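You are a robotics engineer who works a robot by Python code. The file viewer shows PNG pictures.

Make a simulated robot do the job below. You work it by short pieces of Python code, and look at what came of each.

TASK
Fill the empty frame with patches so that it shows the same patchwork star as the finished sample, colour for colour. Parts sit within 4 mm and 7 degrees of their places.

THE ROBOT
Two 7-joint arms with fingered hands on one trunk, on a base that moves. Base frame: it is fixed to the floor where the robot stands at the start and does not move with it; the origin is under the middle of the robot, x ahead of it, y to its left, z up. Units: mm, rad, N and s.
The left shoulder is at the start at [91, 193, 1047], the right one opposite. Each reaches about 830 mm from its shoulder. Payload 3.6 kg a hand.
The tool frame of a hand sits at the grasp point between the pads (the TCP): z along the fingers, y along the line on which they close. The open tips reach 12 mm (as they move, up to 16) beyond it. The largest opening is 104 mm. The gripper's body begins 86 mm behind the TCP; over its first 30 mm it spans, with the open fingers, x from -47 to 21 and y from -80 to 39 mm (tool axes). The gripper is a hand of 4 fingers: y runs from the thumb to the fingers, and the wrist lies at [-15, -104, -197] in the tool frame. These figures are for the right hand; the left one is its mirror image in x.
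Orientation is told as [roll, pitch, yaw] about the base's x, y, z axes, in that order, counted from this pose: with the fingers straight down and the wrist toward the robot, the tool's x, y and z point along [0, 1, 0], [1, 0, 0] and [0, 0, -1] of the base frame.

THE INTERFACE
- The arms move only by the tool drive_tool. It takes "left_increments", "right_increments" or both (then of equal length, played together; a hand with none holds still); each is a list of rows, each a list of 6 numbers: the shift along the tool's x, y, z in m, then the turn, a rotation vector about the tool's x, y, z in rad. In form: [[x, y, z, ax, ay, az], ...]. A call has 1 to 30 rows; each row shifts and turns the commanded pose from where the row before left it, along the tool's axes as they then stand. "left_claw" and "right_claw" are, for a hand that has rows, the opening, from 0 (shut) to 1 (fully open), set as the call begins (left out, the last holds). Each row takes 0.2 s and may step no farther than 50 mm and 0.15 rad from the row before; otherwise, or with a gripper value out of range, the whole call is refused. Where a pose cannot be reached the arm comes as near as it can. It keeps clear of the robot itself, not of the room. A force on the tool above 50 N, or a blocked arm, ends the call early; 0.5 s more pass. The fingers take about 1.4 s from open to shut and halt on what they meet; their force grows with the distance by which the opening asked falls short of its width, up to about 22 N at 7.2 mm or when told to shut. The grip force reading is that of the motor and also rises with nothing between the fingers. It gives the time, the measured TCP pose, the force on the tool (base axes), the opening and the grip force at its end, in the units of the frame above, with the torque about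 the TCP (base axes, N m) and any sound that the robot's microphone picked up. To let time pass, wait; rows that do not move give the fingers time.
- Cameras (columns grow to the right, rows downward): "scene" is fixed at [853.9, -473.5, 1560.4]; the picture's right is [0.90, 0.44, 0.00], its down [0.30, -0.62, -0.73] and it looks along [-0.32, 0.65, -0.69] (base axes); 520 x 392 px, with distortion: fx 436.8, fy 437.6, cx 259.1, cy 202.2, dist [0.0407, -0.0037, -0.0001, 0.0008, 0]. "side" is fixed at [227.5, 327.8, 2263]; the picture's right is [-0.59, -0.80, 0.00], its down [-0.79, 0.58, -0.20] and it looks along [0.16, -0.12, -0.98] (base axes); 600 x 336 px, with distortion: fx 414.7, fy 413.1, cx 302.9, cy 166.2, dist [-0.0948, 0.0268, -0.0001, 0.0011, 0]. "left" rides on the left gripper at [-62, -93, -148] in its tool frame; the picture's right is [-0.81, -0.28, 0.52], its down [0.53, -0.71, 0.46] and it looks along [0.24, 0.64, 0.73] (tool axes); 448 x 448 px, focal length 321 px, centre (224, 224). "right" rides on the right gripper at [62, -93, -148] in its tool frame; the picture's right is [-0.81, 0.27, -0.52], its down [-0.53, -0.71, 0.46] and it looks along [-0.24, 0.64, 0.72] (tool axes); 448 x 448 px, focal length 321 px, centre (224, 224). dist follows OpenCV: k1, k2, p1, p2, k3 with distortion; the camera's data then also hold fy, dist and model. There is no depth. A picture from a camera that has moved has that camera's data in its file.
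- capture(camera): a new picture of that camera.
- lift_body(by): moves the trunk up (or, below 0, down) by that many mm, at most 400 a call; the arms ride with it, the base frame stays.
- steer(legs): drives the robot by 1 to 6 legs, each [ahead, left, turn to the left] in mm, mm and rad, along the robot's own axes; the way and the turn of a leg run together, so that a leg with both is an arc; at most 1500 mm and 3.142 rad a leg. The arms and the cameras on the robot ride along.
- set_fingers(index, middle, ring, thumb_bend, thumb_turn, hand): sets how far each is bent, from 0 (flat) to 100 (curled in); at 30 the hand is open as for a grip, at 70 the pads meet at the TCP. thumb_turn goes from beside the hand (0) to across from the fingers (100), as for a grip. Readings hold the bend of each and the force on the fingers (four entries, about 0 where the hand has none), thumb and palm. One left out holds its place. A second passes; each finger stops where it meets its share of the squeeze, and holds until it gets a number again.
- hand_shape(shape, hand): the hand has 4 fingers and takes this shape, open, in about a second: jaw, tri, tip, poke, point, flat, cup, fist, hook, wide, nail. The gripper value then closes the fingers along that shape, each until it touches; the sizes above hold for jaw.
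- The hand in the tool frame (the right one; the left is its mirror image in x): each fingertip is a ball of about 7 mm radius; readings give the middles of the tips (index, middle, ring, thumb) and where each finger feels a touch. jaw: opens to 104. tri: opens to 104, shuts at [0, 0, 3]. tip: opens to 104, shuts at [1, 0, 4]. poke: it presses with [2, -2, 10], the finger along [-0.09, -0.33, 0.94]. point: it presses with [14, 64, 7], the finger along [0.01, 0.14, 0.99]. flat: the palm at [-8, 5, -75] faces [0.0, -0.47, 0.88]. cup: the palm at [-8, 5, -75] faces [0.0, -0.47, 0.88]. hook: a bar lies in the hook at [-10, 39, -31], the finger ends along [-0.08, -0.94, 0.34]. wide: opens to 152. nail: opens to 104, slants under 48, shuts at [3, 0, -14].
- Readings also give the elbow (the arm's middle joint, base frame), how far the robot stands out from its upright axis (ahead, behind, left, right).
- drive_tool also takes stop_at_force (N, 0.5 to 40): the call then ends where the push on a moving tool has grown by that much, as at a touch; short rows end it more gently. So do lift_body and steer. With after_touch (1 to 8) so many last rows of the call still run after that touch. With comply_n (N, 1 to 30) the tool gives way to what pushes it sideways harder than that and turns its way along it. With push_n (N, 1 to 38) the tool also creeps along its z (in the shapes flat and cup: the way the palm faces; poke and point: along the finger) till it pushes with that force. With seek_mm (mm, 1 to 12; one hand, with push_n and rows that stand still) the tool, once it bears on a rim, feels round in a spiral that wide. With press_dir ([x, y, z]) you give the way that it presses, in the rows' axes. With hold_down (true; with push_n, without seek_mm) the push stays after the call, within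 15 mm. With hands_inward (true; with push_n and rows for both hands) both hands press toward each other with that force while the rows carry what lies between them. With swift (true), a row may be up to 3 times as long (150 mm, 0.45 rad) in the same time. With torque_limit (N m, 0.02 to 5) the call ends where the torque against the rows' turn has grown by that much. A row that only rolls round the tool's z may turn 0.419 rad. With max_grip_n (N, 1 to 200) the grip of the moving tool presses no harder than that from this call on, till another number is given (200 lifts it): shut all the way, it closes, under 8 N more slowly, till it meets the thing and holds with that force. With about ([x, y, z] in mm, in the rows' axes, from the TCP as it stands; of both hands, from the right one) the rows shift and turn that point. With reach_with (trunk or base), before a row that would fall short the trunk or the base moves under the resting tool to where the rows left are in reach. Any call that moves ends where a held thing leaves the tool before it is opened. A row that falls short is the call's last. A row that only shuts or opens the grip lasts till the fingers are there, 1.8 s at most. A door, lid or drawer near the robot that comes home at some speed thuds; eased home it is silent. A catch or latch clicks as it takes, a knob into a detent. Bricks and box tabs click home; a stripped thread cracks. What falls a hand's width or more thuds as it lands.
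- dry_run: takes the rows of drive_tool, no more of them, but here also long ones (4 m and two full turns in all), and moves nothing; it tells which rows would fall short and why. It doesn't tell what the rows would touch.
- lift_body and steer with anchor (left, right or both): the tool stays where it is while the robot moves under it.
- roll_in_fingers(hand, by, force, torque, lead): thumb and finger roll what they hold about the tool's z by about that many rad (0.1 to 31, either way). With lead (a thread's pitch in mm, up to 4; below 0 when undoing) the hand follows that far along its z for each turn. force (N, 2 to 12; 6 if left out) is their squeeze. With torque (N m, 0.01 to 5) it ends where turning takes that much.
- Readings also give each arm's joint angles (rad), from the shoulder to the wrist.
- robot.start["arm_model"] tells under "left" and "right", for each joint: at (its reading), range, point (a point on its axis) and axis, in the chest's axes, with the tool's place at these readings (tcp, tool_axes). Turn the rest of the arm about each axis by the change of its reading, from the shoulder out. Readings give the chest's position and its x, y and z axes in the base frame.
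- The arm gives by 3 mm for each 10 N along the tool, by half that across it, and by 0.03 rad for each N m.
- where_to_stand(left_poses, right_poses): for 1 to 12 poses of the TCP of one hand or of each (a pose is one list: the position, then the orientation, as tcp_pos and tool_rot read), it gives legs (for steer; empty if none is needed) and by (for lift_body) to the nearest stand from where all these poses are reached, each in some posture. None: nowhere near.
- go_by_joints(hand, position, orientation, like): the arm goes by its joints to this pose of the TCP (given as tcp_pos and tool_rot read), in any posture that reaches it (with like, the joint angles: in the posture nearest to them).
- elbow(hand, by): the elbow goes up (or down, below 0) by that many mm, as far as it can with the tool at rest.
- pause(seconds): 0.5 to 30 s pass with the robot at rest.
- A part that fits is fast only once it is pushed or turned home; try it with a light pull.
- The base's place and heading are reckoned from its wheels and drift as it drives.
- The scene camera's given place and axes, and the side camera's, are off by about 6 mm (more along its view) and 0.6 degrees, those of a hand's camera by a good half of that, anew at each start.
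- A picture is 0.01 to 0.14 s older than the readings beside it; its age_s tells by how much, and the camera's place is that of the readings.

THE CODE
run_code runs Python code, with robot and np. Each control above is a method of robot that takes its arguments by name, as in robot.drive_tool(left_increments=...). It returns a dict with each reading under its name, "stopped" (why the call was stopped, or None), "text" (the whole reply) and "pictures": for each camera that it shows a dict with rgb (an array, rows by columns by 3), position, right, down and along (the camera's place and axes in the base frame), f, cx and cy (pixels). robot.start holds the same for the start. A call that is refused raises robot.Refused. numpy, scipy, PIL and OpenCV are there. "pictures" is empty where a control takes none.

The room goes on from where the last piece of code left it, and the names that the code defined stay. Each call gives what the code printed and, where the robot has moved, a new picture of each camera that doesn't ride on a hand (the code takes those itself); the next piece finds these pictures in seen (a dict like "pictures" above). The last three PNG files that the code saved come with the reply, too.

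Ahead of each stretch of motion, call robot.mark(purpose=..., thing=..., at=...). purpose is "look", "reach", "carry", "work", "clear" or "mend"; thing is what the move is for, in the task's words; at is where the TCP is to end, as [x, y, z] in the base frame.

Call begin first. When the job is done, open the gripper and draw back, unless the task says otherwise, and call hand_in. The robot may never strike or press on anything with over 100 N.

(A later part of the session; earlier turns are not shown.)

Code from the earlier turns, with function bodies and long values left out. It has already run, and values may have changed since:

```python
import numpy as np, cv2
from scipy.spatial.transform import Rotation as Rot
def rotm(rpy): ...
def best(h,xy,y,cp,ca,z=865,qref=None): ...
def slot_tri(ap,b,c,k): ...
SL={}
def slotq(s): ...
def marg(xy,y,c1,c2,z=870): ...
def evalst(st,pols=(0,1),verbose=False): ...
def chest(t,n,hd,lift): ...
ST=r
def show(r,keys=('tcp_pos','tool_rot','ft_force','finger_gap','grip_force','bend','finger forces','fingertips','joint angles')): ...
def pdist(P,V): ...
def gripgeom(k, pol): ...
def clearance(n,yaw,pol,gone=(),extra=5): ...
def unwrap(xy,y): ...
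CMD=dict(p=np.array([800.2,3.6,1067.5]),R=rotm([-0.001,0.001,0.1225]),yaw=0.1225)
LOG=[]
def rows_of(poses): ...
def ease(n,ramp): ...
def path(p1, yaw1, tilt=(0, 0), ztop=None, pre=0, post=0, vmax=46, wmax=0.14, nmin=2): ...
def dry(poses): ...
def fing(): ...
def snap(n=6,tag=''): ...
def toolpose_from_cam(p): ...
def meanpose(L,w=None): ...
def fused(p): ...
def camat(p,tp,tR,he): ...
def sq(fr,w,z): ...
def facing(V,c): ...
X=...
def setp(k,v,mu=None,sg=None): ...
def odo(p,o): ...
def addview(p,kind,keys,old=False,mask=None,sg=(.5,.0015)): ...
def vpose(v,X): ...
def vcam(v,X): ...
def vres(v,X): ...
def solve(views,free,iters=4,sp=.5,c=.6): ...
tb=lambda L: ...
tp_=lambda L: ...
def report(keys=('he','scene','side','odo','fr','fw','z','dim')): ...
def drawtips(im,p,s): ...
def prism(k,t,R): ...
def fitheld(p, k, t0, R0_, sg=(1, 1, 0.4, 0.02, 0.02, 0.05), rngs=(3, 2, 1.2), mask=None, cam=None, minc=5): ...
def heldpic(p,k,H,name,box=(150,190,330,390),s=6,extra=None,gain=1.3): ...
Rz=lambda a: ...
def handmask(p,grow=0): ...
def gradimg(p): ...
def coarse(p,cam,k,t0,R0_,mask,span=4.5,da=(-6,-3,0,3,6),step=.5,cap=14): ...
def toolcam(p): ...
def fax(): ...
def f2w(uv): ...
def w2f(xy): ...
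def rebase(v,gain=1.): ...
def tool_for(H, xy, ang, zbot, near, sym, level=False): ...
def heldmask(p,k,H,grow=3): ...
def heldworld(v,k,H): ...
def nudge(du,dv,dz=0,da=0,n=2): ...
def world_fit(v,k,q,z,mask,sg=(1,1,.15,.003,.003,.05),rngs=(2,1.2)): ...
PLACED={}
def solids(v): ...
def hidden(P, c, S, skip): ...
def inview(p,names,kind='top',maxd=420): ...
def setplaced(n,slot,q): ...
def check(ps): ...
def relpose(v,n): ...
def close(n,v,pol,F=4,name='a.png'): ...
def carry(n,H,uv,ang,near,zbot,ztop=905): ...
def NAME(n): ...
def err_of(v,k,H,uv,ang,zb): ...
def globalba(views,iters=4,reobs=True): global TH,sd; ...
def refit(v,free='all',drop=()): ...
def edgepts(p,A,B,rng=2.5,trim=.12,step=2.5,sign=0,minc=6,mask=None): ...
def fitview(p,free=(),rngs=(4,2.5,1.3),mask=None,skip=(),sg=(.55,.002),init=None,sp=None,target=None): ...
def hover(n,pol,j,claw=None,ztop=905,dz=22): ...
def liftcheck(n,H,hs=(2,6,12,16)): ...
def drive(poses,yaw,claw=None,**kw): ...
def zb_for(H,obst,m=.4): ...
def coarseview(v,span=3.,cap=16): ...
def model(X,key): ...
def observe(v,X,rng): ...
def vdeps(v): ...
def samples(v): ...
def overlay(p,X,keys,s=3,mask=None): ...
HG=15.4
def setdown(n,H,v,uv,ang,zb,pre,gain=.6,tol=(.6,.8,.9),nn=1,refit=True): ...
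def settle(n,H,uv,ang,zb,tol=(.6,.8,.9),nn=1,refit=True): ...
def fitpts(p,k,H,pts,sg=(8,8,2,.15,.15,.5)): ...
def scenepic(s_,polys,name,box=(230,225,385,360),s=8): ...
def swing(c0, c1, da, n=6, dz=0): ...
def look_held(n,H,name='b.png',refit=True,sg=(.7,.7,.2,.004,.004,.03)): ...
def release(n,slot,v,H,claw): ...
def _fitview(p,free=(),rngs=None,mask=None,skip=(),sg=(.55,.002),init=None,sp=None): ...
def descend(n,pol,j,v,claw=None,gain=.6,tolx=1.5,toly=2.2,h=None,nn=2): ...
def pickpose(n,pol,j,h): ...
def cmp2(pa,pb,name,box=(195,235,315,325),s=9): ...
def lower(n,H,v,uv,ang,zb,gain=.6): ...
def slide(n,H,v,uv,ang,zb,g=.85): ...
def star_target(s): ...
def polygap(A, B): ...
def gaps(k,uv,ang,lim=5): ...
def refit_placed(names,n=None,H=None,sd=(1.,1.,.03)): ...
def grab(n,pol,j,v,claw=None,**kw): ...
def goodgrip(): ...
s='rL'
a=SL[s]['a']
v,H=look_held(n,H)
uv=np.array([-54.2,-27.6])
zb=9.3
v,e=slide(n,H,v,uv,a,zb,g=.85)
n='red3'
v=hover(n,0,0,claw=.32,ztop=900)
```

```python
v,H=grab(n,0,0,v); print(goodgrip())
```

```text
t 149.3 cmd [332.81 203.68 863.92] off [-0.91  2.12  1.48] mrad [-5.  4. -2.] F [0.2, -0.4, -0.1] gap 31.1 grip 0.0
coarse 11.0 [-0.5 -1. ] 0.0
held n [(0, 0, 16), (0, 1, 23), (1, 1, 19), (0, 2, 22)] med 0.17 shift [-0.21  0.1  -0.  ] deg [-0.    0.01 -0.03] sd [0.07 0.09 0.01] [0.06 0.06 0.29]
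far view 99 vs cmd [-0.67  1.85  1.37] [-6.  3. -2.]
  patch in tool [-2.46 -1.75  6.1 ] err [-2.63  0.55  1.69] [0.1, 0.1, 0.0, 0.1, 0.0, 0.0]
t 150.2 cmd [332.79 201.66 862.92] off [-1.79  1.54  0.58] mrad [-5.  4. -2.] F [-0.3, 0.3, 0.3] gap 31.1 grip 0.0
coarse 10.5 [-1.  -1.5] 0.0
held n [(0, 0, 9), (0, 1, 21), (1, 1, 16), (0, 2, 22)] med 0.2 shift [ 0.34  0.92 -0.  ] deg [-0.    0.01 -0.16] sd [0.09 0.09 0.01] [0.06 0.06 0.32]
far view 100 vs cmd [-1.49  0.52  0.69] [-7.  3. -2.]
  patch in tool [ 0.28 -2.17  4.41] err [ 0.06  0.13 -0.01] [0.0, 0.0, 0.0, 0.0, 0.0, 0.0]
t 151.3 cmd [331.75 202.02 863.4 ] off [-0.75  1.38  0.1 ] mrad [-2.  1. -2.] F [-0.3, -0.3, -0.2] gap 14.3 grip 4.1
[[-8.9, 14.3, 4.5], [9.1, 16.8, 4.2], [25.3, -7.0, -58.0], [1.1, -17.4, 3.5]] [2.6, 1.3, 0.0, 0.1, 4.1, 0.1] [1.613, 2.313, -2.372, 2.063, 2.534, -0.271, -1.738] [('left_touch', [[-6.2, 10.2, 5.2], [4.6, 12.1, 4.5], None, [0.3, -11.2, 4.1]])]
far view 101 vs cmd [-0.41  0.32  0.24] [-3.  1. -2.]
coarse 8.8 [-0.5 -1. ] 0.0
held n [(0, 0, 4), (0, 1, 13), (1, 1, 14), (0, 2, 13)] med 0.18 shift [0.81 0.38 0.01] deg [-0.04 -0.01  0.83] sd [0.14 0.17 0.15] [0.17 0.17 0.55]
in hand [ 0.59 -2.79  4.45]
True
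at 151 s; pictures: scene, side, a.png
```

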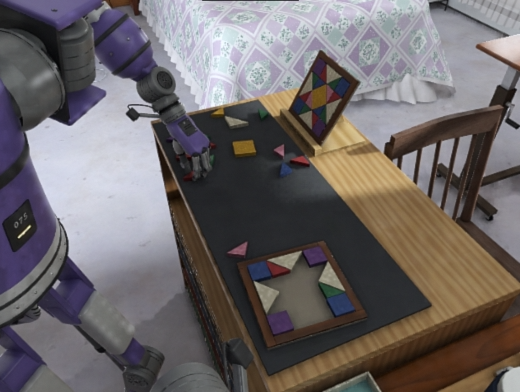

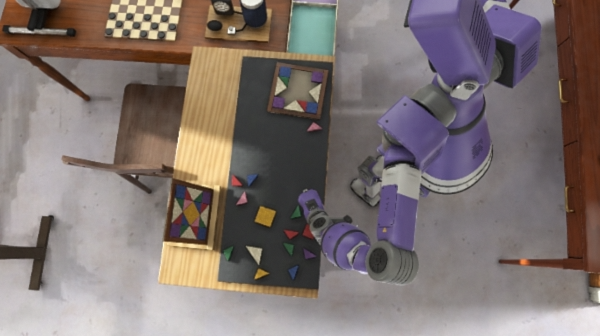

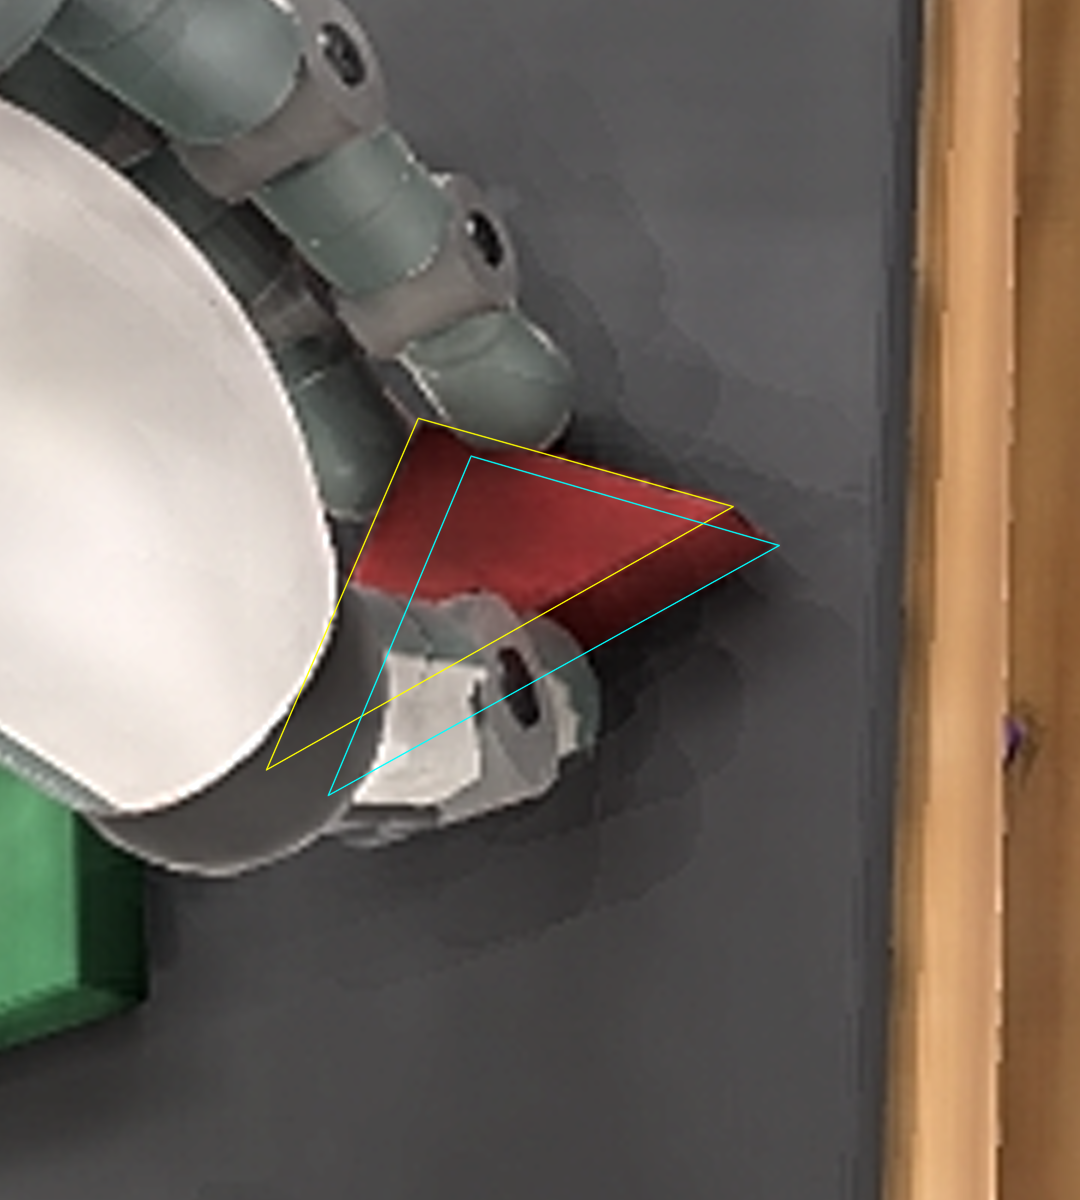

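```python
s='rB'; a=SL[s]['a']; uv,pre=star_target(s); print(SL[s],uv,gaps('t',uv,a),gaps('t',uv+pre,a),gaps('t',SL[s]['uv'],a))
carry(n,H,uv+pre*.8,a,-1,X['z'][2]+14.5,ztop=897)
v,H=look_held(n,H); print(H[0], err_of(v,'t',H,uv+pre*.8,a,14.5))
```

```text
{'k': 't', 'uv': array([ 26.67, -53.33]), 'a': np.float64(-0.7853981633974482), 'V': array([[ 40., -40.],
       [ 40., -80.],
       [  0., -40.]]), 'col': 'red'} [ 27.27 -54.23] {'purple2': 0.8, 'cream1': 0.8, 'rim': 0.7} {'purple2': 2.0, 'cream1': 2.3, 'rim': 4.0} {'purple2': 1.4, 'cream1': 1.0, 'rim': 1.6}
t 155.0 cmd [681.72 -54.91 884.23] off [-105.42   80.71   13.17] mrad [ -6.  -4. -65.] F [0.1, 0.0, 1.0] gap 14.4 grip 3.6
[[-8.5, 13.2, 3.5], [9.5, 16.2, 4.1], [24.5, -6.5, -63.3], [-0.4, -17.0, 3.2]] [2.8, 2.7, 0.0, 0.0, 4.5, 0.1] [-0.831, 2.56, -0.042, 2.457, 2.85, 1.005, -0.565] [('left_touch', [[-4.4, 10.2, 3.9], [4.9, 13.0, 4.3], None, [-0.3, -10.7, 3.3]])]
view 102 n 279 med 0.13 p80 0.25 dev [ 0.29  0.5  -0.11] [-0.8 -0.7  2.8] sd [0.23 0.13 0.38] vs cmd [-104.42   80.29   13.91] [ -8.  -5. -64.]
held n [(0, 0, 3), (0, 1, 12), (1, 1, 12), (0, 2, 13)] med 0.19 shift [-0.12 -0.09 -0.01] deg [-0.09  0.04 -1.21] sd [0.15 0.2  0.19] [0.22 0.23 0.59]
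held: uv [-104.    -70.48] ang -47.43 underside over floor [28.56 28.34 28.3 ] tcp over floor 43.84
[ 0.47 -2.88  4.44] [130.33  18.9  -13.9    2.43]
at 155 s; pictures: scene, side, b.png
```

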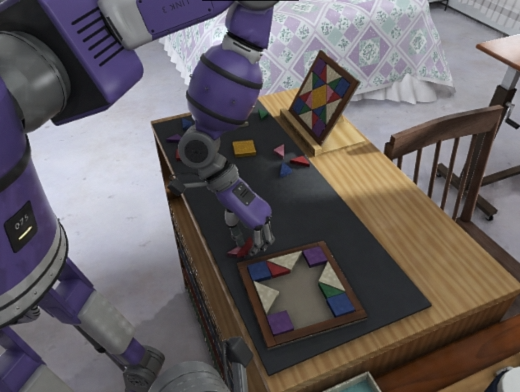

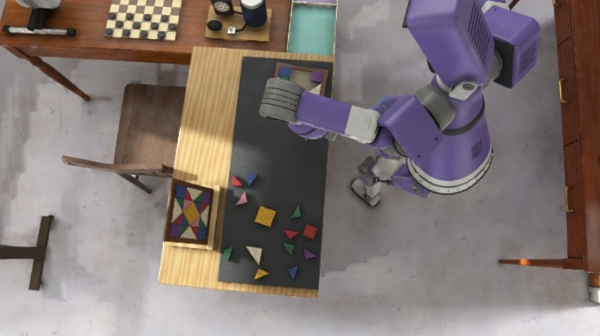

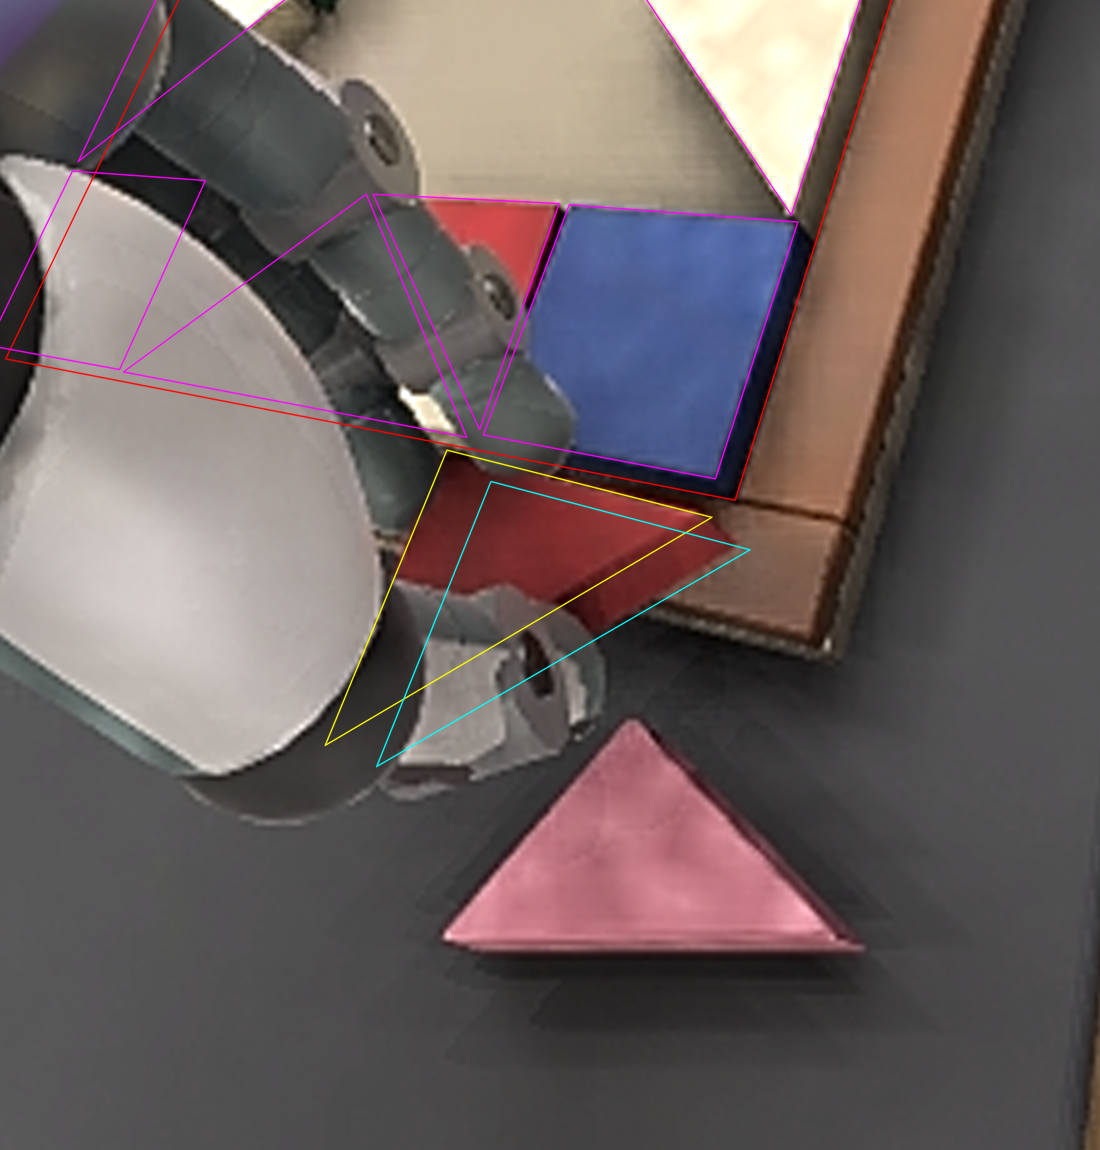

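```python
am=robot.start['arm_model']['left']
from scipy.optimize import least_squares
AT=np.array(am['at']); RNG=np.array(am['range']); PT=np.array(am['point']); AX=np.array(am['axis']); AX/=np.linalg.norm(AX,axis=1)[:,None]
def chest(): return np.array(ST['chest position']),np.array(ST['chest axes']).T
def fk(q,full=False):
    R=np.eye(3); t=np.zeros(3); pts=[]
    for i in range(7):
        pts.append(R@PT[i]+t); Ri=Rot.from_rotvec(AX[i]*(q[i]-AT[i])).as_matrix(); t=t+R@(PT[i]-Ri@PT[i]); R=R@Ri
    cp,cR=chest(); p=cp+cR@(R@np.array(am['tcp'])+t); Rt=cR@R@np.array(am['tool_axes']).T
    return (p,Rt,np.array([cp+cR@x for x in pts])) if full else (p,Rt)
q0=np.array(ST['left_joint angles']); p_,R_,pts=fk(q0,True); print(p_,ST['left_tcp_pos'],Rot.from_matrix(R_@rotm(ST['left_tool_rot']).T).as_rotvec(),pts,ST['left_elbow'])
def perr(q,p,R):
    a,b=fk(q); return np.r_[(a-p)/300,Rot.from_matrix(b@R.T).as_rotvec()]
def jac(q,p,R):
    e=perr(q,p,R); return e,np.array([(perr(q+1e-5*np.eye(7)[i],p,R)-e)/1e-5 for i in range(7)]).T
def ik(q,p,R,it=30):
    q=q.copy()
    for _ in range(it):
        e,J=jac(q,p,R)
        if np.linalg.norm(e)<1e-5: break
        d=-J.T@np.linalg.solve(J@J.T+1e-4*np.eye(6),e); q+=d*min(1,.3/np.abs(d).max())
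    return q,np.linalg.norm(perr(q,p,R))
def selfmotion(q,p,R,sgn,n=60,st=.08):
    out=[]; prev=None; q,_=ik(q,p,R)
    for i in range(n):
        e,J=jac(q,p,R); nv=np.linalg.svd(J)[2][-1]
        if prev is None: nv*=sgn*np.sign(nv[0])
        elif nv@prev<0: nv=-nv
        prev=nv; q,_=ik(q+st*nv,p,R); out.append(q.copy())
    return np.array(out)
np.set_printoptions(precision=2,suppress=True,linewidth=170)
for sg_ in(1,-1):
    print('dir',sg_)
    for q in selfmotion(q0,p_,R_,sg_,n=70)[::4]: print(q,fk(q,True)[2][3].round(),round(np.minimum(q-RNG[:,0],RNG[:,1]-q).min(),2))
```

```text
[575.66  25.28 897.39] [576.3, 25.8, 897.4] [ 0. -0.  0.] [[ 312.32 -107.7  1268.4 ]
 [ 304.03  -40.21 1268.38]
 [ 367.75   19.39 1302.2 ]
 [ 528.22  161.09 1354.61]
 [ 524.8   134.2  1261.81]
 [ 471.61   48.07 1094.12]
 [ 504.85   45.71 1050.29]] [527.2, 161.3, 1355.6]
dir 1
[-0.83  2.51 -0.02  2.46  2.87  0.99 -0.62] [ 520.  172. 1352.] -0.01
[-0.83  2.33  0.07  2.46  2.95  0.95 -0.85] [ 483.  208. 1335.] -0.09
[-0.87  2.16  0.17  2.46  3.04  0.92 -1.08] [ 445.  236. 1313.] -0.17
[-0.94  2.01  0.31  2.46  3.12  0.91 -1.29] [ 410.  254. 1288.] -0.26
[-1.08  1.89  0.5   2.46  3.19  0.91 -1.46] [ 381.  264. 1265.] -0.33
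[-1.26  1.81  0.71  2.46  3.24  0.92 -1.58] [ 361.  267. 1248.] -0.38
[-1.47  1.77  0.94  2.46  3.27  0.92 -1.66] [ 348.  268. 1235.] -0.41
[-1.68  1.75  1.17  2.46  3.3   0.93 -1.72] [ 338.  268. 1226.] -0.53
[-1.89  1.74  1.4   2.46  3.32  0.94 -1.78] [ 330.  268. 1218.] -0.74
[-2.11  1.74  1.63  2.46  3.33  0.94 -1.82] [ 322.  267. 1210.] -0.96
[-2.33  1.74  1.86  2.46  3.35  0.95 -1.87] [ 314.  266. 1202.] -1.17
[-2.54  1.76  2.09  2.46  3.37  0.96 -1.92] [ 306.  264. 1193.] -1.39
[-2.75  1.79  2.32  2.46  3.39  0.98 -1.99] [ 296.  261. 1182.] -1.6
[-2.95  1.85  2.54  2.46  3.42  1.   -2.08] [ 282.  255. 1165.] -1.79
[-3.11  1.95  2.75  2.46  3.46  1.03 -2.21] [ 263.  243. 1141.] -1.96
[-3.22  2.1   2.92  2.46  3.51  1.09 -2.39] [ 240.  221. 1107.] -2.07
[-3.27  2.28  3.05  2.46  3.54  1.16 -2.6 ] [ 218.  186. 1069.] -2.12
[-3.28  2.48  3.15  2.46  3.56  1.25 -2.81] [ 204.  141. 1033.] -2.13
dir -1
[-0.83  2.61 -0.06  2.46  2.83  1.02 -0.51] [ 537.  150. 1357.] -0.04
[-0.86  2.8  -0.14  2.46  2.78  1.09 -0.28] [ 567.  101. 1362.] -0.23
[-0.89  3.   -0.23  2.46  2.74  1.17 -0.07] [ 591.   47. 1358.] -0.43
[-0.95  3.19 -0.32  2.46  2.72  1.26  0.15] [ 607.  -10. 1344.] -0.63
[-1.02  3.38 -0.42  2.46  2.72  1.35  0.35] [ 612.  -66. 1320.] -0.82
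[-1.12  3.56 -0.54  2.46  2.74  1.43  0.55] [ 607. -116. 1290.] -0.99
[-1.24  3.71 -0.69  2.46  2.77  1.51  0.73] [ 594. -159. 1256.] -1.15
[-1.39  3.84 -0.86  2.46  2.82  1.57  0.91] [ 574. -191. 1221.] -1.27
[-1.56  3.93 -1.05  2.46  2.86  1.62  1.07] [ 552. -214. 1187.] -1.36
[-1.75  3.98 -1.24  2.46  2.91  1.66  1.21] [ 528. -229. 1157.] -1.42
[-1.94  4.01 -1.45  2.46  2.96  1.68  1.35] [ 503. -238. 1128.] -1.45
[-2.14  4.02 -1.66  2.46  3.01  1.7   1.48] [ 477. -241. 1101.] -1.45
[-2.33  3.99 -1.86  2.46  3.07  1.72  1.62] [ 449. -240. 1075.] -1.43
[-2.52  3.94 -2.06  2.46  3.13  1.73  1.76] [ 418. -233. 1049.] -1.37
[-2.69  3.86 -2.25  2.46  3.19  1.72  1.93] [ 384. -219. 1024.] -1.54
[-2.84  3.74 -2.42  2.46  3.26  1.71  2.1 ] [ 347. -196. 1000.] -1.69
[-2.97  3.59 -2.57  2.46  3.34  1.68  2.3 ] [ 309. -163.  980.] -1.82
[-3.07  3.43 -2.69  2.46  3.41  1.63  2.5 ] [ 273. -120.  967.] -1.92
at 155 s; pictures: none, as the robot has not moved
```

```python
CMD['p']=np.array(ST['left_tcp_pos']); CMD['R']=rotm(ST['left_tool_rot']); CMD['yaw']=ST['left_tool_rot'][2]
for L in LOG:
    r=L['r']; p=np.array(r['left_tcp_pos'])
    if np.linalg.norm(p[:2]-[697,0])<130 and abs(r['left_tool_rot'][2])<.6 and 'left_joint angles' in r: print(r['time'],p,r['left_tool_rot'][2],r['left_joint angles'],r['left_elbow'])
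pt=np.array([681.7,-54.9,960]); Rt=rotm([0,0,0])
q1,e=ik(np.array([0.2,1.2,-.3,2.1,.6,-1.,.5]),pt,Rt); print(q1,e)
for sg_ in(1,-1):
    print('dir',sg_)
    for q in selfmotion(q1,pt,Rt,sg_,n=30)[::3]: print(q,fk(q,True)[2][3].round(),round(np.minimum(q-RNG[:,0],RNG[:,1]-q).min(),2))
```

```text
85.5 [738.3  51.5 872.5] 0.534 [0.494, 0.456, -0.363, 1.902, 0.03, -1.475, 0.841] [373.2, 96.4, 997.8]
86.1 [739.   52.1 872.1] 0.536 [0.492, 0.457, -0.361, 1.904, 0.031, -1.475, 0.841] [372.4, 97.3, 1001.0]
86.7 [739.7  53.2 872.1] 0.536 [0.497, 0.456, -0.36, 1.897, 0.033, -1.473, 0.84] [375.4, 100.1, 999.9]
88.1 [739.8  53.  872.1] 0.536 [0.497, 0.456, -0.36, 1.897, 0.033, -1.473, 0.84] [375.4, 100.1, 999.9]
155.0 [576.3  25.8 897.4] -0.065 [-0.831, 2.56, -0.042, 2.457, 2.85, 1.005, -0.565] [527.2, 161.3, 1355.6]
[ 0.64  0.64 -0.59  2.32  0.37 -1.63  0.74] 7.992119973646775e-09
dir 1
[ 0.67  0.68 -0.63  2.32  0.39 -1.61  0.78] [ 397.  155. 1042.] 0.2
[ 0.78  0.77 -0.77  2.32  0.44 -1.56  0.9 ] [ 408.  177. 1068.] 0.2
[ 0.9   0.85 -0.91  2.32  0.48 -1.5   1.01] [ 419.  194. 1095.] 0.2
[ 1.03  0.9  -1.07  2.32  0.51 -1.45  1.1 ] [ 429.  206. 1120.] 0.2
[ 1.17  0.94 -1.23  2.32  0.53 -1.4   1.19] [ 439.  214. 1145.] 0.2
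[ 1.32  0.96 -1.39  2.32  0.55 -1.35  1.27] [ 448.  219. 1168.] 0.2
[ 1.46  0.97 -1.56  2.32  0.56 -1.31  1.35] [ 458.  222. 1191.] 0.2
[ 1.61  0.97 -1.73  2.32  0.57 -1.26  1.43] [ 467.  222. 1214.] 0.2
[ 1.76  0.95 -1.89  2.32  0.57 -1.21  1.51] [ 477.  220. 1237.] 0.2
[ 1.9   0.91 -2.05  2.32  0.57 -1.16  1.6 ] [ 487.  214. 1262.] 0.2
dir -1
[ 0.61  0.61 -0.55  2.32  0.36 -1.64  0.69] [ 390.  137. 1025.] 0.2
[ 0.54  0.49 -0.44  2.32  0.29 -1.69  0.56] [ 381.  106. 1002.] 0.2
[ 0.48  0.36 -0.34  2.32  0.22 -1.73  0.41] [373.  69. 983.] 0.2
[ 0.44  0.22 -0.25  2.32  0.14 -1.75  0.26] [368.  30. 970.] 0.2
[ 0.41  0.08 -0.17  2.32  0.06 -1.77  0.1 ] [365. -11. 962.] 0.2
[ 0.39 -0.06 -0.1   2.32 -0.03 -1.77 -0.05] [365. -54. 961.] 0.2
[ 0.38 -0.2  -0.02  2.32 -0.11 -1.76 -0.21] [367. -96. 966.] 0.2
[ 0.38 -0.34  0.06  2.32 -0.19 -1.74 -0.36] [ 372. -137.  978.] 0.06
[ 0.4  -0.49  0.14  2.32 -0.27 -1.7  -0.51] [ 379. -175.  995.] -0.09
[ 0.43 -0.63  0.23  2.32 -0.34 -1.66 -0.66] [ 388. -209. 1018.] -0.23
at 155 s; pictures: none, as the robot has not moved
```

```python
HP=np.array([[0,0,16],[27,-11,16],[-27,-11,16],[0,16,16],[47,-80,-86],[-21,-80,-86],[47,39,-86],[-21,39,-86],[-62,-93,-148],[47,68,-60],[-24,68,-60]])
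def jpath(qa,qb,n=11,pr=False):
    out=[]
    for s_ in np.linspace(0,1,n):
        p,R=fk(qa+(qb-qa)*s_); out.append(np.r_[p,(HP@R.T+p)[:,2].min(),np.degrees(np.arccos(-R[2,2]))])
    out=np.array(out)
    if pr: print(out.round())
    return out
for zt in(930,990):
    pt=np.array([681.7,-54.9,zt]); q1,e=ik(np.array([0.6,.6,-.6,2.3,.4,-1.6,.7]),pt,Rt)
    for q in np.r_[selfmotion(q1,pt,Rt,-1,n=12)[::-5],selfmotion(q1,pt,Rt,1,n=30)[::6]]:
        o=jpath(q0,q); d=o[:,:3]-(o[0,:3]+(o[-1,:3]-o[0,:3])*np.linspace(0,1,11)[:,None])
        print(zt,q,'minz',o[:,2].min().round(),o[:,3].min().round(),'dev',np.linalg.norm(d,axis=1).max().round(),'tilt',o[:,4].max().round())
jpath(q0,q1,pr=True)
for d in([0,0,40],[0,0,90],[-40,40,60],[-60,60,90],[-30,60,90],[0,60,90],[-100,100,90]):
    q,e=ik(q0,p_+d,R_); c=np.r_[selfmotion(q,p_+d,R_,1,n=10),selfmotion(q,p_+d,R_,-1,n=10)]; m=np.minimum(c-RNG[:,0],RNG[:,1]-c).min(1); print(d,c[m.argmax()],m.max().round(2))
```

```text
930 [ 0.34  0.11 -0.19  2.27  0.06 -1.65  0.12] minz 897.0 881.0 dev 93.0 tilt nan
930 [ 0.4   0.34 -0.34  2.27  0.17 -1.62  0.38] minz 897.0 878.0 dev 99.0 tilt nan
930 [ 0.51  0.56 -0.51  2.27  0.27 -1.56  0.62] minz 893.0 873.0 dev 107.0 tilt nan
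930 [ 0.6   0.67 -0.64  2.27  0.33 -1.52  0.76] minz 892.0 872.0 dev 112.0 tilt nan
930 [ 0.82  0.83 -0.92  2.27  0.4  -1.43  0.99] minz 892.0 871.0 dev 120.0 tilt nan
930 [ 1.09  0.93 -1.24  2.27  0.44 -1.35  1.18] minz 893.0 872.0 dev 124.0 tilt nan
930 [ 1.38  0.96 -1.57  2.27  0.47 -1.27  1.36] minz 895.0 874.0 dev 124.0 tilt nan
930 [ 1.67  0.93 -1.9   2.27  0.48 -1.18  1.53] minz 897.0 876.0 dev 125.0 tilt nan
990 [ 0.49  0.1  -0.18  2.35  0.09 -1.89  0.14] minz 897.0 881.0 dev 99.0 tilt nan
990 [ 0.55  0.32 -0.31  2.35  0.24 -1.84  0.39] minz 897.0 881.0 dev 105.0 tilt nan
990 [ 0.65  0.54 -0.47  2.35  0.38 -1.77  0.63] minz 897.0 881.0 dev 112.0 tilt nan
990 [ 0.73  0.65 -0.58  2.35  0.45 -1.71  0.76] minz 897.0 881.0 dev 114.0 tilt nan
990 [ 0.94  0.83 -0.85  2.35  0.55 -1.59  0.99] minz 897.0 881.0 dev 118.0 tilt nan
990 [ 1.21  0.94 -1.16  2.35  0.61 -1.47  1.17] minz 897.0 881.0 dev 117.0 tilt nan
990 [ 1.5   0.98 -1.49  2.35  0.65 -1.36  1.32] minz 897.0 881.0 dev 113.0 tilt nan
990 [ 1.8   0.97 -1.82  2.35  0.67 -1.25  1.46] minz 897.0 881.0 dev 114.0 tilt nan
[[576.  25. 897. 881.   0.]
 [578.   1. 925. 902.  14.]
 [568. -21. 952. 925.  25.]
 [551. -38. 970. 942.  32.]
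 [533. -48. 974. 945.  34.]
 [524. -53. 965. 937.  32.]
 [531. -53. 950. 923.  27.]
 [556. -51. 936. 913.  21.]
 [595. -49. 935. 915.  13.]
 [641. -49. 953. 936.   6.]
 [682. -55. 990. 974.  nan]]
[0, 0, 40] [-0.64  2.53 -0.09  2.55  2.91  0.93 -0.62] -0.04
[0, 0, 90] [-0.38  2.58 -0.17  2.64  2.96  0.8  -0.61] -0.12
[-40, 40, 60] [-0.21  2.13 -0.45  2.61  2.94  0.73 -1.07] -0.1
[-60, 60, 90] [ 0.12  2.21 -0.76  2.66  2.87  0.57 -1.05] -0.14
[-30, 60, 90] [-0.03  2.26 -0.55  2.6   2.92  0.57 -0.97] -0.08
[0, 60, 90] [-0.19  2.39 -0.4   2.52  2.85  0.56 -0.74] -0.01
[-100, 100, 90] [ 0.34  2.27 -1.13  2.6   2.44  0.43 -0.81] -0.09
at 155 s; pictures: none, as the robot has not moved
```

```python
for d in([0,45,55],[10,45,55],[20,40,55],[10,60,55],[15,55,60]):
    q,e=ik(q0,p_+d,R_); c=np.r_[selfmotion(q,p_+d,R_,1,n=10),selfmotion(q,p_+d,R_,-1,n=10)]; m=np.minimum(c-RNG[:,0],RNG[:,1]-c).min(1); print(d,c[m.argmax()],m.max().round(2))
    ps=[(CMD['p']+np.array(d)*f,CMD['R']) for f in(.2,.55,.85,1)]; print(dry(ps)[:200])
```

```text
[0, 45, 55] [-0.42  2.38 -0.27  2.5   2.83  0.71 -0.71] 0.01
every row is in reach
left fingertips at the last pose, as now bent (base frame): [[590.0, 60.0, 950.0], [594.0, 78.0, 950.0], [573.0, 95.0, 1017.0], [560.0, 71.0, 951.0]]
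[10, 45, 55] [-0.44  2.43 -0.25  2.48  2.82  0.71 -0.65] 0.04
every row is in reach
left fingertips at the last pose, as now bent (base frame): [[600.0, 60.0, 950.0], [604.0, 78.0, 950.0], [582.0, 95.0, 1017.0], [570.0, 71.0, 951.0]]
[20, 40, 55] [-0.48  2.49 -0.22  2.46  2.82  0.71 -0.59] 0.04
every row is in reach
left fingertips at the last pose, as now bent (base frame): [[610.0, 55.0, 950.0], [614.0, 73.0, 950.0], [592.0, 90.0, 1017.0], [580.0, 66.0, 951.0]]
[10, 60, 55] [-0.41  2.4  -0.3   2.45  2.77  0.66 -0.63] 0.07
every row is in reach
left fingertips at the last pose, as now bent (base frame): [[599.0, 75.0, 950.0], [604.0, 93.0, 950.0], [582.0, 110.0, 1017.0], [570.0, 86.0, 951.0]]
[15, 55, 60] [-0.4   2.43 -0.28  2.45  2.8   0.65 -0.63] 0.06
every row is in reach
left fingertips at the last pose, as now bent (base frame): [[604.0, 70.0, 955.0], [609.0, 88.0, 955.0], [587.0, 105.0, 1022.0], [575.0, 81.0, 956.0]]
at 155 s; pictures: scene, side
```

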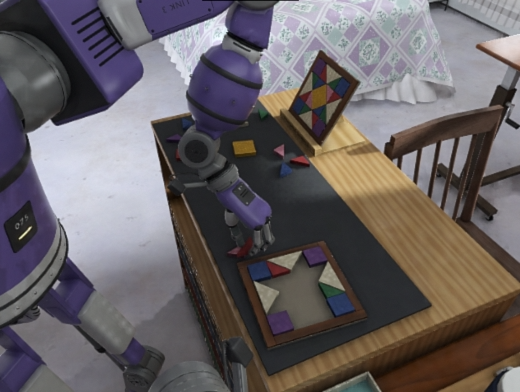

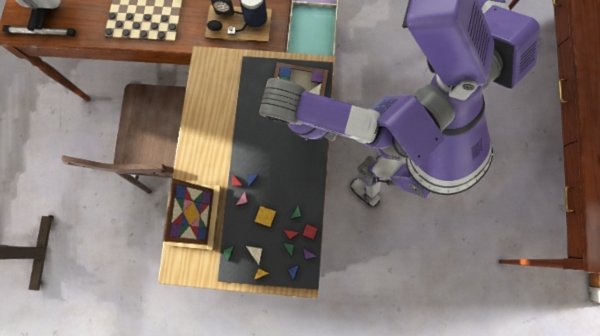

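```python
robot.mark(purpose='mend',thing=NAME(n),at=[681.7,-54.9,950.])
d=np.array([10,45,55.]); drive([(CMD['p']+d*f,CMD['R']) for f in(.2,.55,.85,1)],CMD['yaw']); fing()
q0=np.array(ST['left_joint angles']); pt=np.array([681.7,-54.9,950.]); q1,e=ik(np.array([0.8,.8,-.9,2.3,.45,-1.5,.97]),pt,rotm([0,0,0])); print(q1)
o=jpath(q0,q1,pr=True)
if ST['left_tcp_pos'][2]>945 and o[:,3].min()>895:
    r=robot.go_by_joints(hand='left',position=[float(x) for x in pt],orientation=[0.,0.,0.],like=[float(x) for x in q1]); ST=r; print(r['text'][:900])
    CMD['p']=pt.copy(); CMD['R']=rotm([0,0,0]); CMD['yaw']=0.
```

```text
t 156.2 cmd [586.3  70.8 952.4] off [-1.  -1.4  2.4] mrad [-1.  0. -4.] F [0.4, -0.1, 0.0] gap 16.1 grip 4.2
[[-8.5, 13.2, 3.5], [9.6, 16.2, 3.3], [24.5, -6.5, -63.3], [-0.4, -17.0, 3.2]] [3.0, 2.7, 0.0, 0.0, 4.6, 0.1] [-0.45, 2.45, -0.253, 2.482, 2.803, 0.712, -0.62] [('left_touch', [[-5.0, 9.9, 4.1], [5.2, 11.9, 5.3], None, [-0.3, -10.9, 3.0]])]
[ 0.83  0.82 -0.87  2.3   0.44 -1.49  0.97]
[[586.  68. 955. 939.   0.]
 [579.  39. 969. 947.  13.]
 [563.  12. 979. 954.  23.]
 [544.  -8. 982. 955.  30.]
 [527. -23. 975. 947.  33.]
 [518. -32. 959. 932.  32.]
 [524. -37. 939. 914.  29.]
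 [545. -40. 921. 899.  24.]
 [583. -43. 914. 894.  17.]
 [631. -47. 922. 904.   9.]
 [682. -55. 950. 934.  nan]]
at 156 s; pictures: scene, side
```

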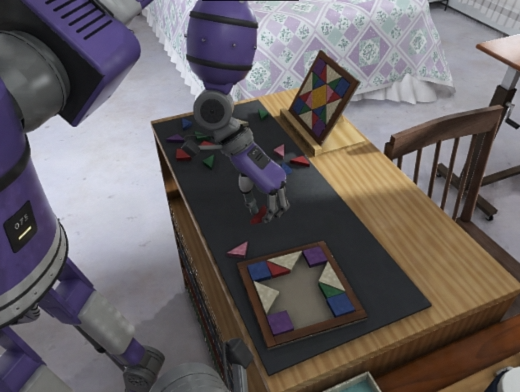

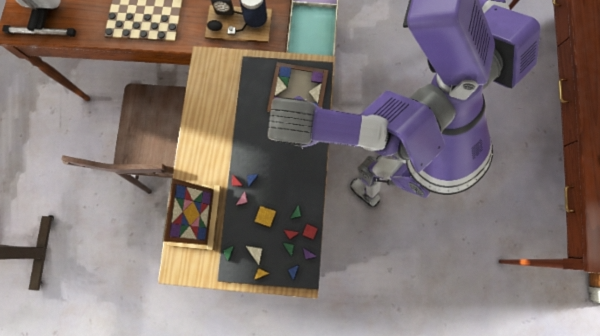

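```python
pt=np.array([681.7,-54.9,965.]); q1,e=ik(np.array([0.8,.8,-.9,2.3,.45,-1.5,.97]),pt,rotm([0,0,0])); print(q1)
o=jpath(q0,q1); print(o[:,3].min())
r=robot.go_by_joints(hand='left',position=[float(x) for x in pt],orientation=[0.,0.,0.],like=[float(x) for x in q1]); ST=r; print(r['text'][:900])
CMD['p']=pt.copy(); CMD['R']=rotm([0,0,0]); CMD['yaw']=0.
```

```text
[ 0.86  0.82 -0.85  2.32  0.47 -1.53  0.97]
905.0647758895519
Traceback (most recent call last):
  File "code104", line 3, in <module>
    r=robot.go_by_joints(hand='left',position=[float(x) for x in pt],orientation=[0.,0.,0.],like=[float(x) for x in q1]); ST=r; print(r['text'][:900])
Refused: it found no way there; nothing moved
at 156 s; pictures: scene, side
```

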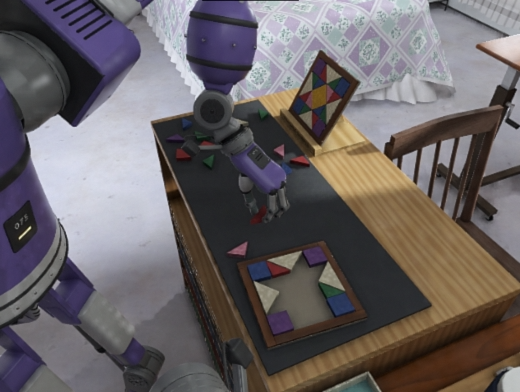

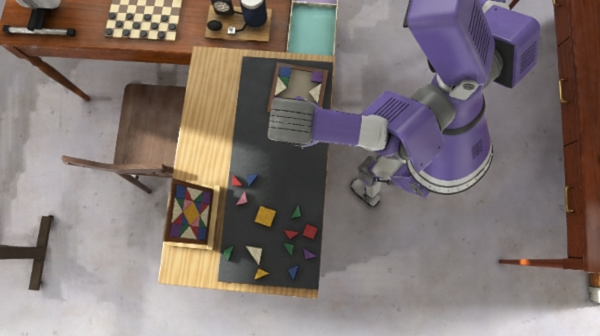

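```python
cands=[]
for pt,yw in[((690,-30,960),0),((700,0,960),0),((700,30,960),0),((680,70,960),0),((700,0,960),-.3),((700,30,960),.3),((720,60,970),0)]:
    pt=np.array(pt,float); Rt=rotm([0,0,yw]); q1,e=ik(np.array([0.8,.8,-.9,2.3,.45,-1.5,.97]),pt,Rt)
    for q in [q1,selfmotion(q1,pt,Rt,-1,n=8)[-1],selfmotion(q1,pt,Rt,1,n=14)[-1]]:
        o=jpath(q0,q); cands.append((pt,yw,q,o[:,3].min())); print(pt,yw,q,o[:,2].min().round(),o[:,3].min().round(),np.nanmax(o[:,4]).round())
done=False
for pt,yw,q,mz in cands:
    if mz<892: continue
    try:
        r=robot.go_by_joints(hand='left',position=[float(x) for x in pt],orientation=[0.,0.,float(yw)],like=[float(x) for x in q]); done=True; break
    except robot.Refused as e: print(pt,yw,q,e)
if done:
    ST=r; print(r['text'][:900]); CMD['p']=pt.copy(); CMD['R']=rotm([0,0,yw]); CMD['yaw']=float(yw)
```

```text
[690. -30. 960.] 0 [ 0.84  0.89 -0.82  2.28  0.52 -1.44  0.93] 927.0 907.0 31.0
[690. -30. 960.] 0 [ 0.57  0.63 -0.46  2.28  0.4  -1.6   0.62] 930.0 910.0 29.0
[690. -30. 960.] 0 [ 1.5   1.04 -1.59  2.28  0.59 -1.22  1.3 ] 928.0 907.0 37.0
[700.   0. 960.] 0 [ 0.83  0.96 -0.78  2.23  0.58 -1.35  0.88] 934.0 913.0 29.0
[700.   0. 960.] 0 [ 0.57  0.7  -0.4   2.23  0.48 -1.52  0.58] 937.0 918.0 28.0
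[700.   0. 960.] 0 [ 1.49  1.11 -1.57  2.23  0.63 -1.13  1.21] 932.0 910.0 34.0
[700.  30. 960.] 0 [ 0.8   1.05 -0.74  2.21  0.65 -1.26  0.84] 941.0 920.0 27.0
[700.  30. 960.] 0 [ 0.54  0.79 -0.35  2.21  0.57 -1.44  0.56] 945.0 925.0 27.0
[700.  30. 960.] 0 [ 1.47  1.19 -1.54  2.21  0.67 -1.05  1.13] 937.0 915.0 31.0
[680.  70. 960.] 0 [ 0.71  1.22 -0.69  2.22  0.72 -1.11  0.82] 950.0 931.0 25.0
[680.  70. 960.] 0 [ 0.43  0.98 -0.28  2.22  0.68 -1.29  0.59] 954.0 935.0 26.0
[680.  70. 960.] 0 [ 1.42  1.33 -1.5   2.22  0.71 -0.95  1.04] 945.0 925.0 27.0
[700.   0. 960.] -0.3 [ 0.87  1.05 -0.8   2.17  0.81 -1.13  0.55] 948.0 927.0 25.0
[700.   0. 960.] -0.3 [ 0.59  0.81 -0.4   2.17  0.74 -1.34  0.31] 951.0 931.0 26.0
[700.   0. 960.] -0.3 [ 1.54  1.17 -1.6   2.17  0.81 -0.88  0.83] 946.0 923.0 29.0
[700.  30. 960.] 0.3 [ 0.8   0.94 -0.74  2.23  0.47 -1.52  1.11] 925.0 906.0 31.0
[700.  30. 960.] 0.3 [ 0.56  0.66 -0.38  2.23  0.33 -1.65  0.79] 930.0 912.0 28.0
[700.  30. 960.] 0.3 [ 1.45  1.1  -1.52  2.23  0.58 -1.32  1.45] 921.0 902.0 37.0
[720.  60. 970.] 0 [ 0.84  1.08 -0.71  2.11  0.74 -1.2   0.74] 953.0 933.0 25.0
[720.  60. 970.] 0 [ 0.59  0.82 -0.31  2.11  0.65 -1.41  0.49] 955.0 939.0 25.0
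[720.  60. 970.] 0 [ 1.51  1.22 -1.52  2.11  0.78 -0.98  1.  ] 947.0 925.0 28.0
[690. -30. 960.] 0 [ 0.84  0.89 -0.82  2.28  0.52 -1.44  0.93] it found no way there; nothing moved
[690. -30. 960.] 0 [ 0.57  0.63 -0.46  2.28  0.4  -1.6   0.62] it found no way there; nothing moved
[690. -30. 960.] 0 [ 1.5   1.04 -1.59  2.28  0.59 -1.22  1.3 ] it found no way there; nothing moved
[700.   0. 960.] 0 [ 0.83  0.96 -0.78  2.23  0.58 -1.35  0.88] it found no way there; nothing moved
[700.   0. 960.] 0 [ 0.57  0.7  -0.4   2.23  0.48 -1.52  0.58] it found no way there; nothing moved
[700.   0. 960.] 0 [ 1.49  1.11 -1.57  2.23  0.63 -1.13  1.21] it found no way there; nothing moved
[700.  30. 960.] 0 [ 0.8   1.05 -0.74  2.21  0.65 -1.26  0.84] it found no way there; nothing moved
[700.  30. 960.] 0 [ 0.54  0.79 -0.35  2.21  0.57 -1.44  0.56] it found no way there; nothing moved
[700.  30. 960.] 0 [ 1.47  1.19 -1.54  2.21  0.67 -1.05  1.13] it found no way there; nothing moved
[680.  70. 960.] 0 [ 0.71  1.22 -0.69  2.22  0.72 -1.11  0.82] it found no way there; nothing moved
[680.  70. 960.] 0 [ 0.43  0.98 -0.28  2.22  0.68 -1.29  0.59] it found no way there; nothing moved
[680.  70. 960.] 0 [ 1.42  1.33 -1.5   2.22  0.71 -0.95  1.04] it found no way there; nothing moved
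[700.   0. 960.] -0.3 [ 0.87  1.05 -0.8   2.17  0.81 -1.13  0.55] it found no way there; nothing moved
[700.   0. 960.] -0.3 [ 0.59  0.81 -0.4   2.17  0.74 -1.34  0.31] it found no way there; nothing moved
[700.   0. 960.] -0.3 [ 1.54  1.17 -1.6   2.17  0.81 -0.88  0.83] it found no way there; nothing moved
[700.  30. 960.] 0.3 [ 0.8   0.94 -0.74  2.23  0.47 -1.52  1.11] it found no way there; nothing moved
[700.  30. 960.] 0.3 [ 0.56  0.66 -0.38  2.23  0.33 -1.65  0.79] it found no way there; nothing moved
[700.  30. 960.] 0.3 [ 1.45  1.1  -1.52  2.23  0.58 -1.32  1.45] it found no way there; nothing moved
[720.  60. 970.] 0 [ 0.84  1.08 -0.71  2.11  0.74 -1.2   0.74] it found no way there; nothing moved
[720.  60. 970.] 0 [ 0.59  0.82 -0.31  2.11  0.65 -1.41  0.49] it found no way there; nothing moved
[720.  60. 970.] 0 [ 1.51  1.22 -1.52  2.11  0.78 -0.98  1.  ] it found no way there; nothing moved
at 156 s; pictures: scene, side
```

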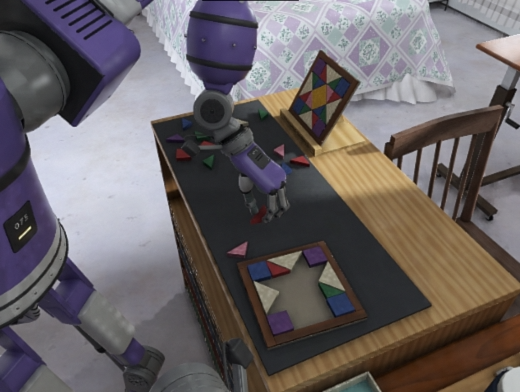

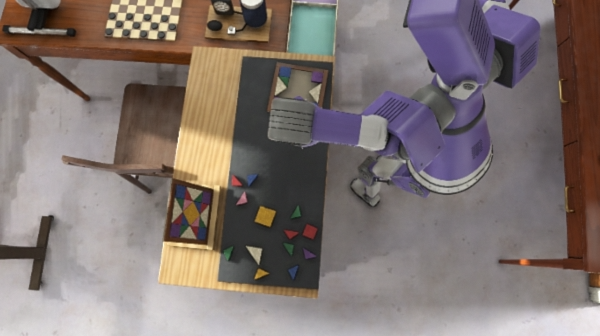

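```python
S=[]
for A,B in zip(LOG[:-1],LOG[1:]):
    ra,rb=A['r'],B['r']
    if ra['time']<60: continue
    qa,qb=np.array(ra['left_joint angles']),np.array(rb['left_joint angles'])
    if np.abs(qa-qb).max()>.25:
        S.append((qa,qb,np.array(ra['left_tcp_pos']),np.array(rb['left_tcp_pos']),unwrap(ra['left_tcp_pos'],ra['left_tool_rot'][2]),unwrap(rb['left_tcp_pos'],rb['left_tool_rot'][2]),rb['time']-ra['time']))
def track(q,poses,kn=0.,qref=None,lam=1e-3,kl=0.):
    q=q.copy(); out=[]
    for p,R in poses:
        for it in range(3):
            e,J=jac(q,p,R); Jp=J.T@np.linalg.inv(J@J.T+lam*np.eye(6)); d=-Jp@e
            if it==0 and (kn or kl):
                N=np.eye(7)-Jp@J; mid=RNG.mean(1); hw=(RNG[:,1]-RNG[:,0])/2
                d=d+N@(kn*((mid if qref is None else qref)-q)-kl*((q-mid)/hw)**5)
            q=np.clip(q+d*min(1,.2/np.abs(d).max()),RNG[:,0],RNG[:,1])
        out.append(q.copy())
    return np.array(out)
def line(pa,ya,pb,yb,n=30): return [(pa+(pb-pa)*s,rotm([0,0,ya+(yb-ya)*s])) for s in np.linspace(0,1,n+1)[1:]]
for qa,qb,pa,pb,ya,yb,dt in S:
    o=track(qa,line(pa,ya,pb,yb)); print(round(dt,1),np.degrees([ya,yb]).round(),'real',qb,'min-norm diff',o[-1]-qb)
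```

```text
4.7 [139.  44.] real [ 0.66  0.22 -0.45  1.71 -0.21 -1.63  1.01] min-norm diff [-0.03 -0.07  0.08  0.01 -0.07  0.01 -0.08]
2.0 [45. 67.] real [ 0.61  0.4  -0.18  1.7  -0.15 -1.7   1.12] min-norm diff [0.   0.01 0.   0.01 0.01 0.   0.  ]
3.3 [ 31. 107.] real [ 1.09  0.03 -0.2   0.9  -0.48 -1.86  1.74] min-norm diff [-0.01  0.    0.    0.03 -0.   -0.01 -0.  ]
5.5 [107. -46.] real [ 0.38  0.96 -0.34  1.94  1.23 -1.03 -0.51] min-norm diff [ 0.03  0.04 -0.05  0.    0.02  0.04  0.02]
2.4 [-47.  -7.] real [-0.2   1.18  0.25  1.65  1.44 -0.74 -0.4 ] min-norm diff [-0.01 -0.01  0.02  0.01 -0.   -0.   -0.  ]
4.9 [  -7. -137.] real [ 1.04  0.62 -0.93  1.5   1.56 -1.77 -1.78] min-norm diff [-0.07 -0.05  0.14  0.   -0.08 -0.09 -0.  ]
2.5 [-137.  -96.] real [ 0.56  1.18 -0.6   1.81  1.78 -1.29 -1.5 ] min-norm diff [ 0.01  0.02 -0.02  0.01  0.01  0.02  0.  ]
2.3 [-96. -91.] real [ 1.07  0.63 -0.76  1.21  1.55 -1.48 -1.43] min-norm diff [ 0.    0.    0.    0.01 -0.   -0.    0.  ]
4.2 [-92.  19.] real [ 0.14  1.25 -0.27  1.94  0.61 -0.85  0.89] min-norm diff [-0.04 -0.05  0.09  0.01  0.01 -0.04 -0.06]
4.3 [ 19. -91.] real [ 0.76  0.93 -0.7   1.72  1.61 -1.33 -1.28] min-norm diff [ 0.04  0.03 -0.05  0.01  0.03  0.04  0.  ]
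3.3 [-90. -13.] real [ 1.5   2.32 -2.29  2.12  2.65 -0.27 -1.82] min-norm diff [-0.05 -0.02  0.01  0.01  0.21  0.02 -0.2 ]
3.7 [-12.  -4.] real [-0.83  2.56 -0.04  2.46  2.85  1.   -0.56] min-norm diff [ 1.99 -1.15 -1.61  0.06  0.01 -0.01 -1.24]
1.2 [-4. -4.] real [-0.45  2.45 -0.25  2.48  2.8   0.71 -0.62] min-norm diff [-0.02  0.07 -0.02  0.   -0.05  0.03  0.1 ]
at 156 s; pictures: none, as the robot has not moved
```

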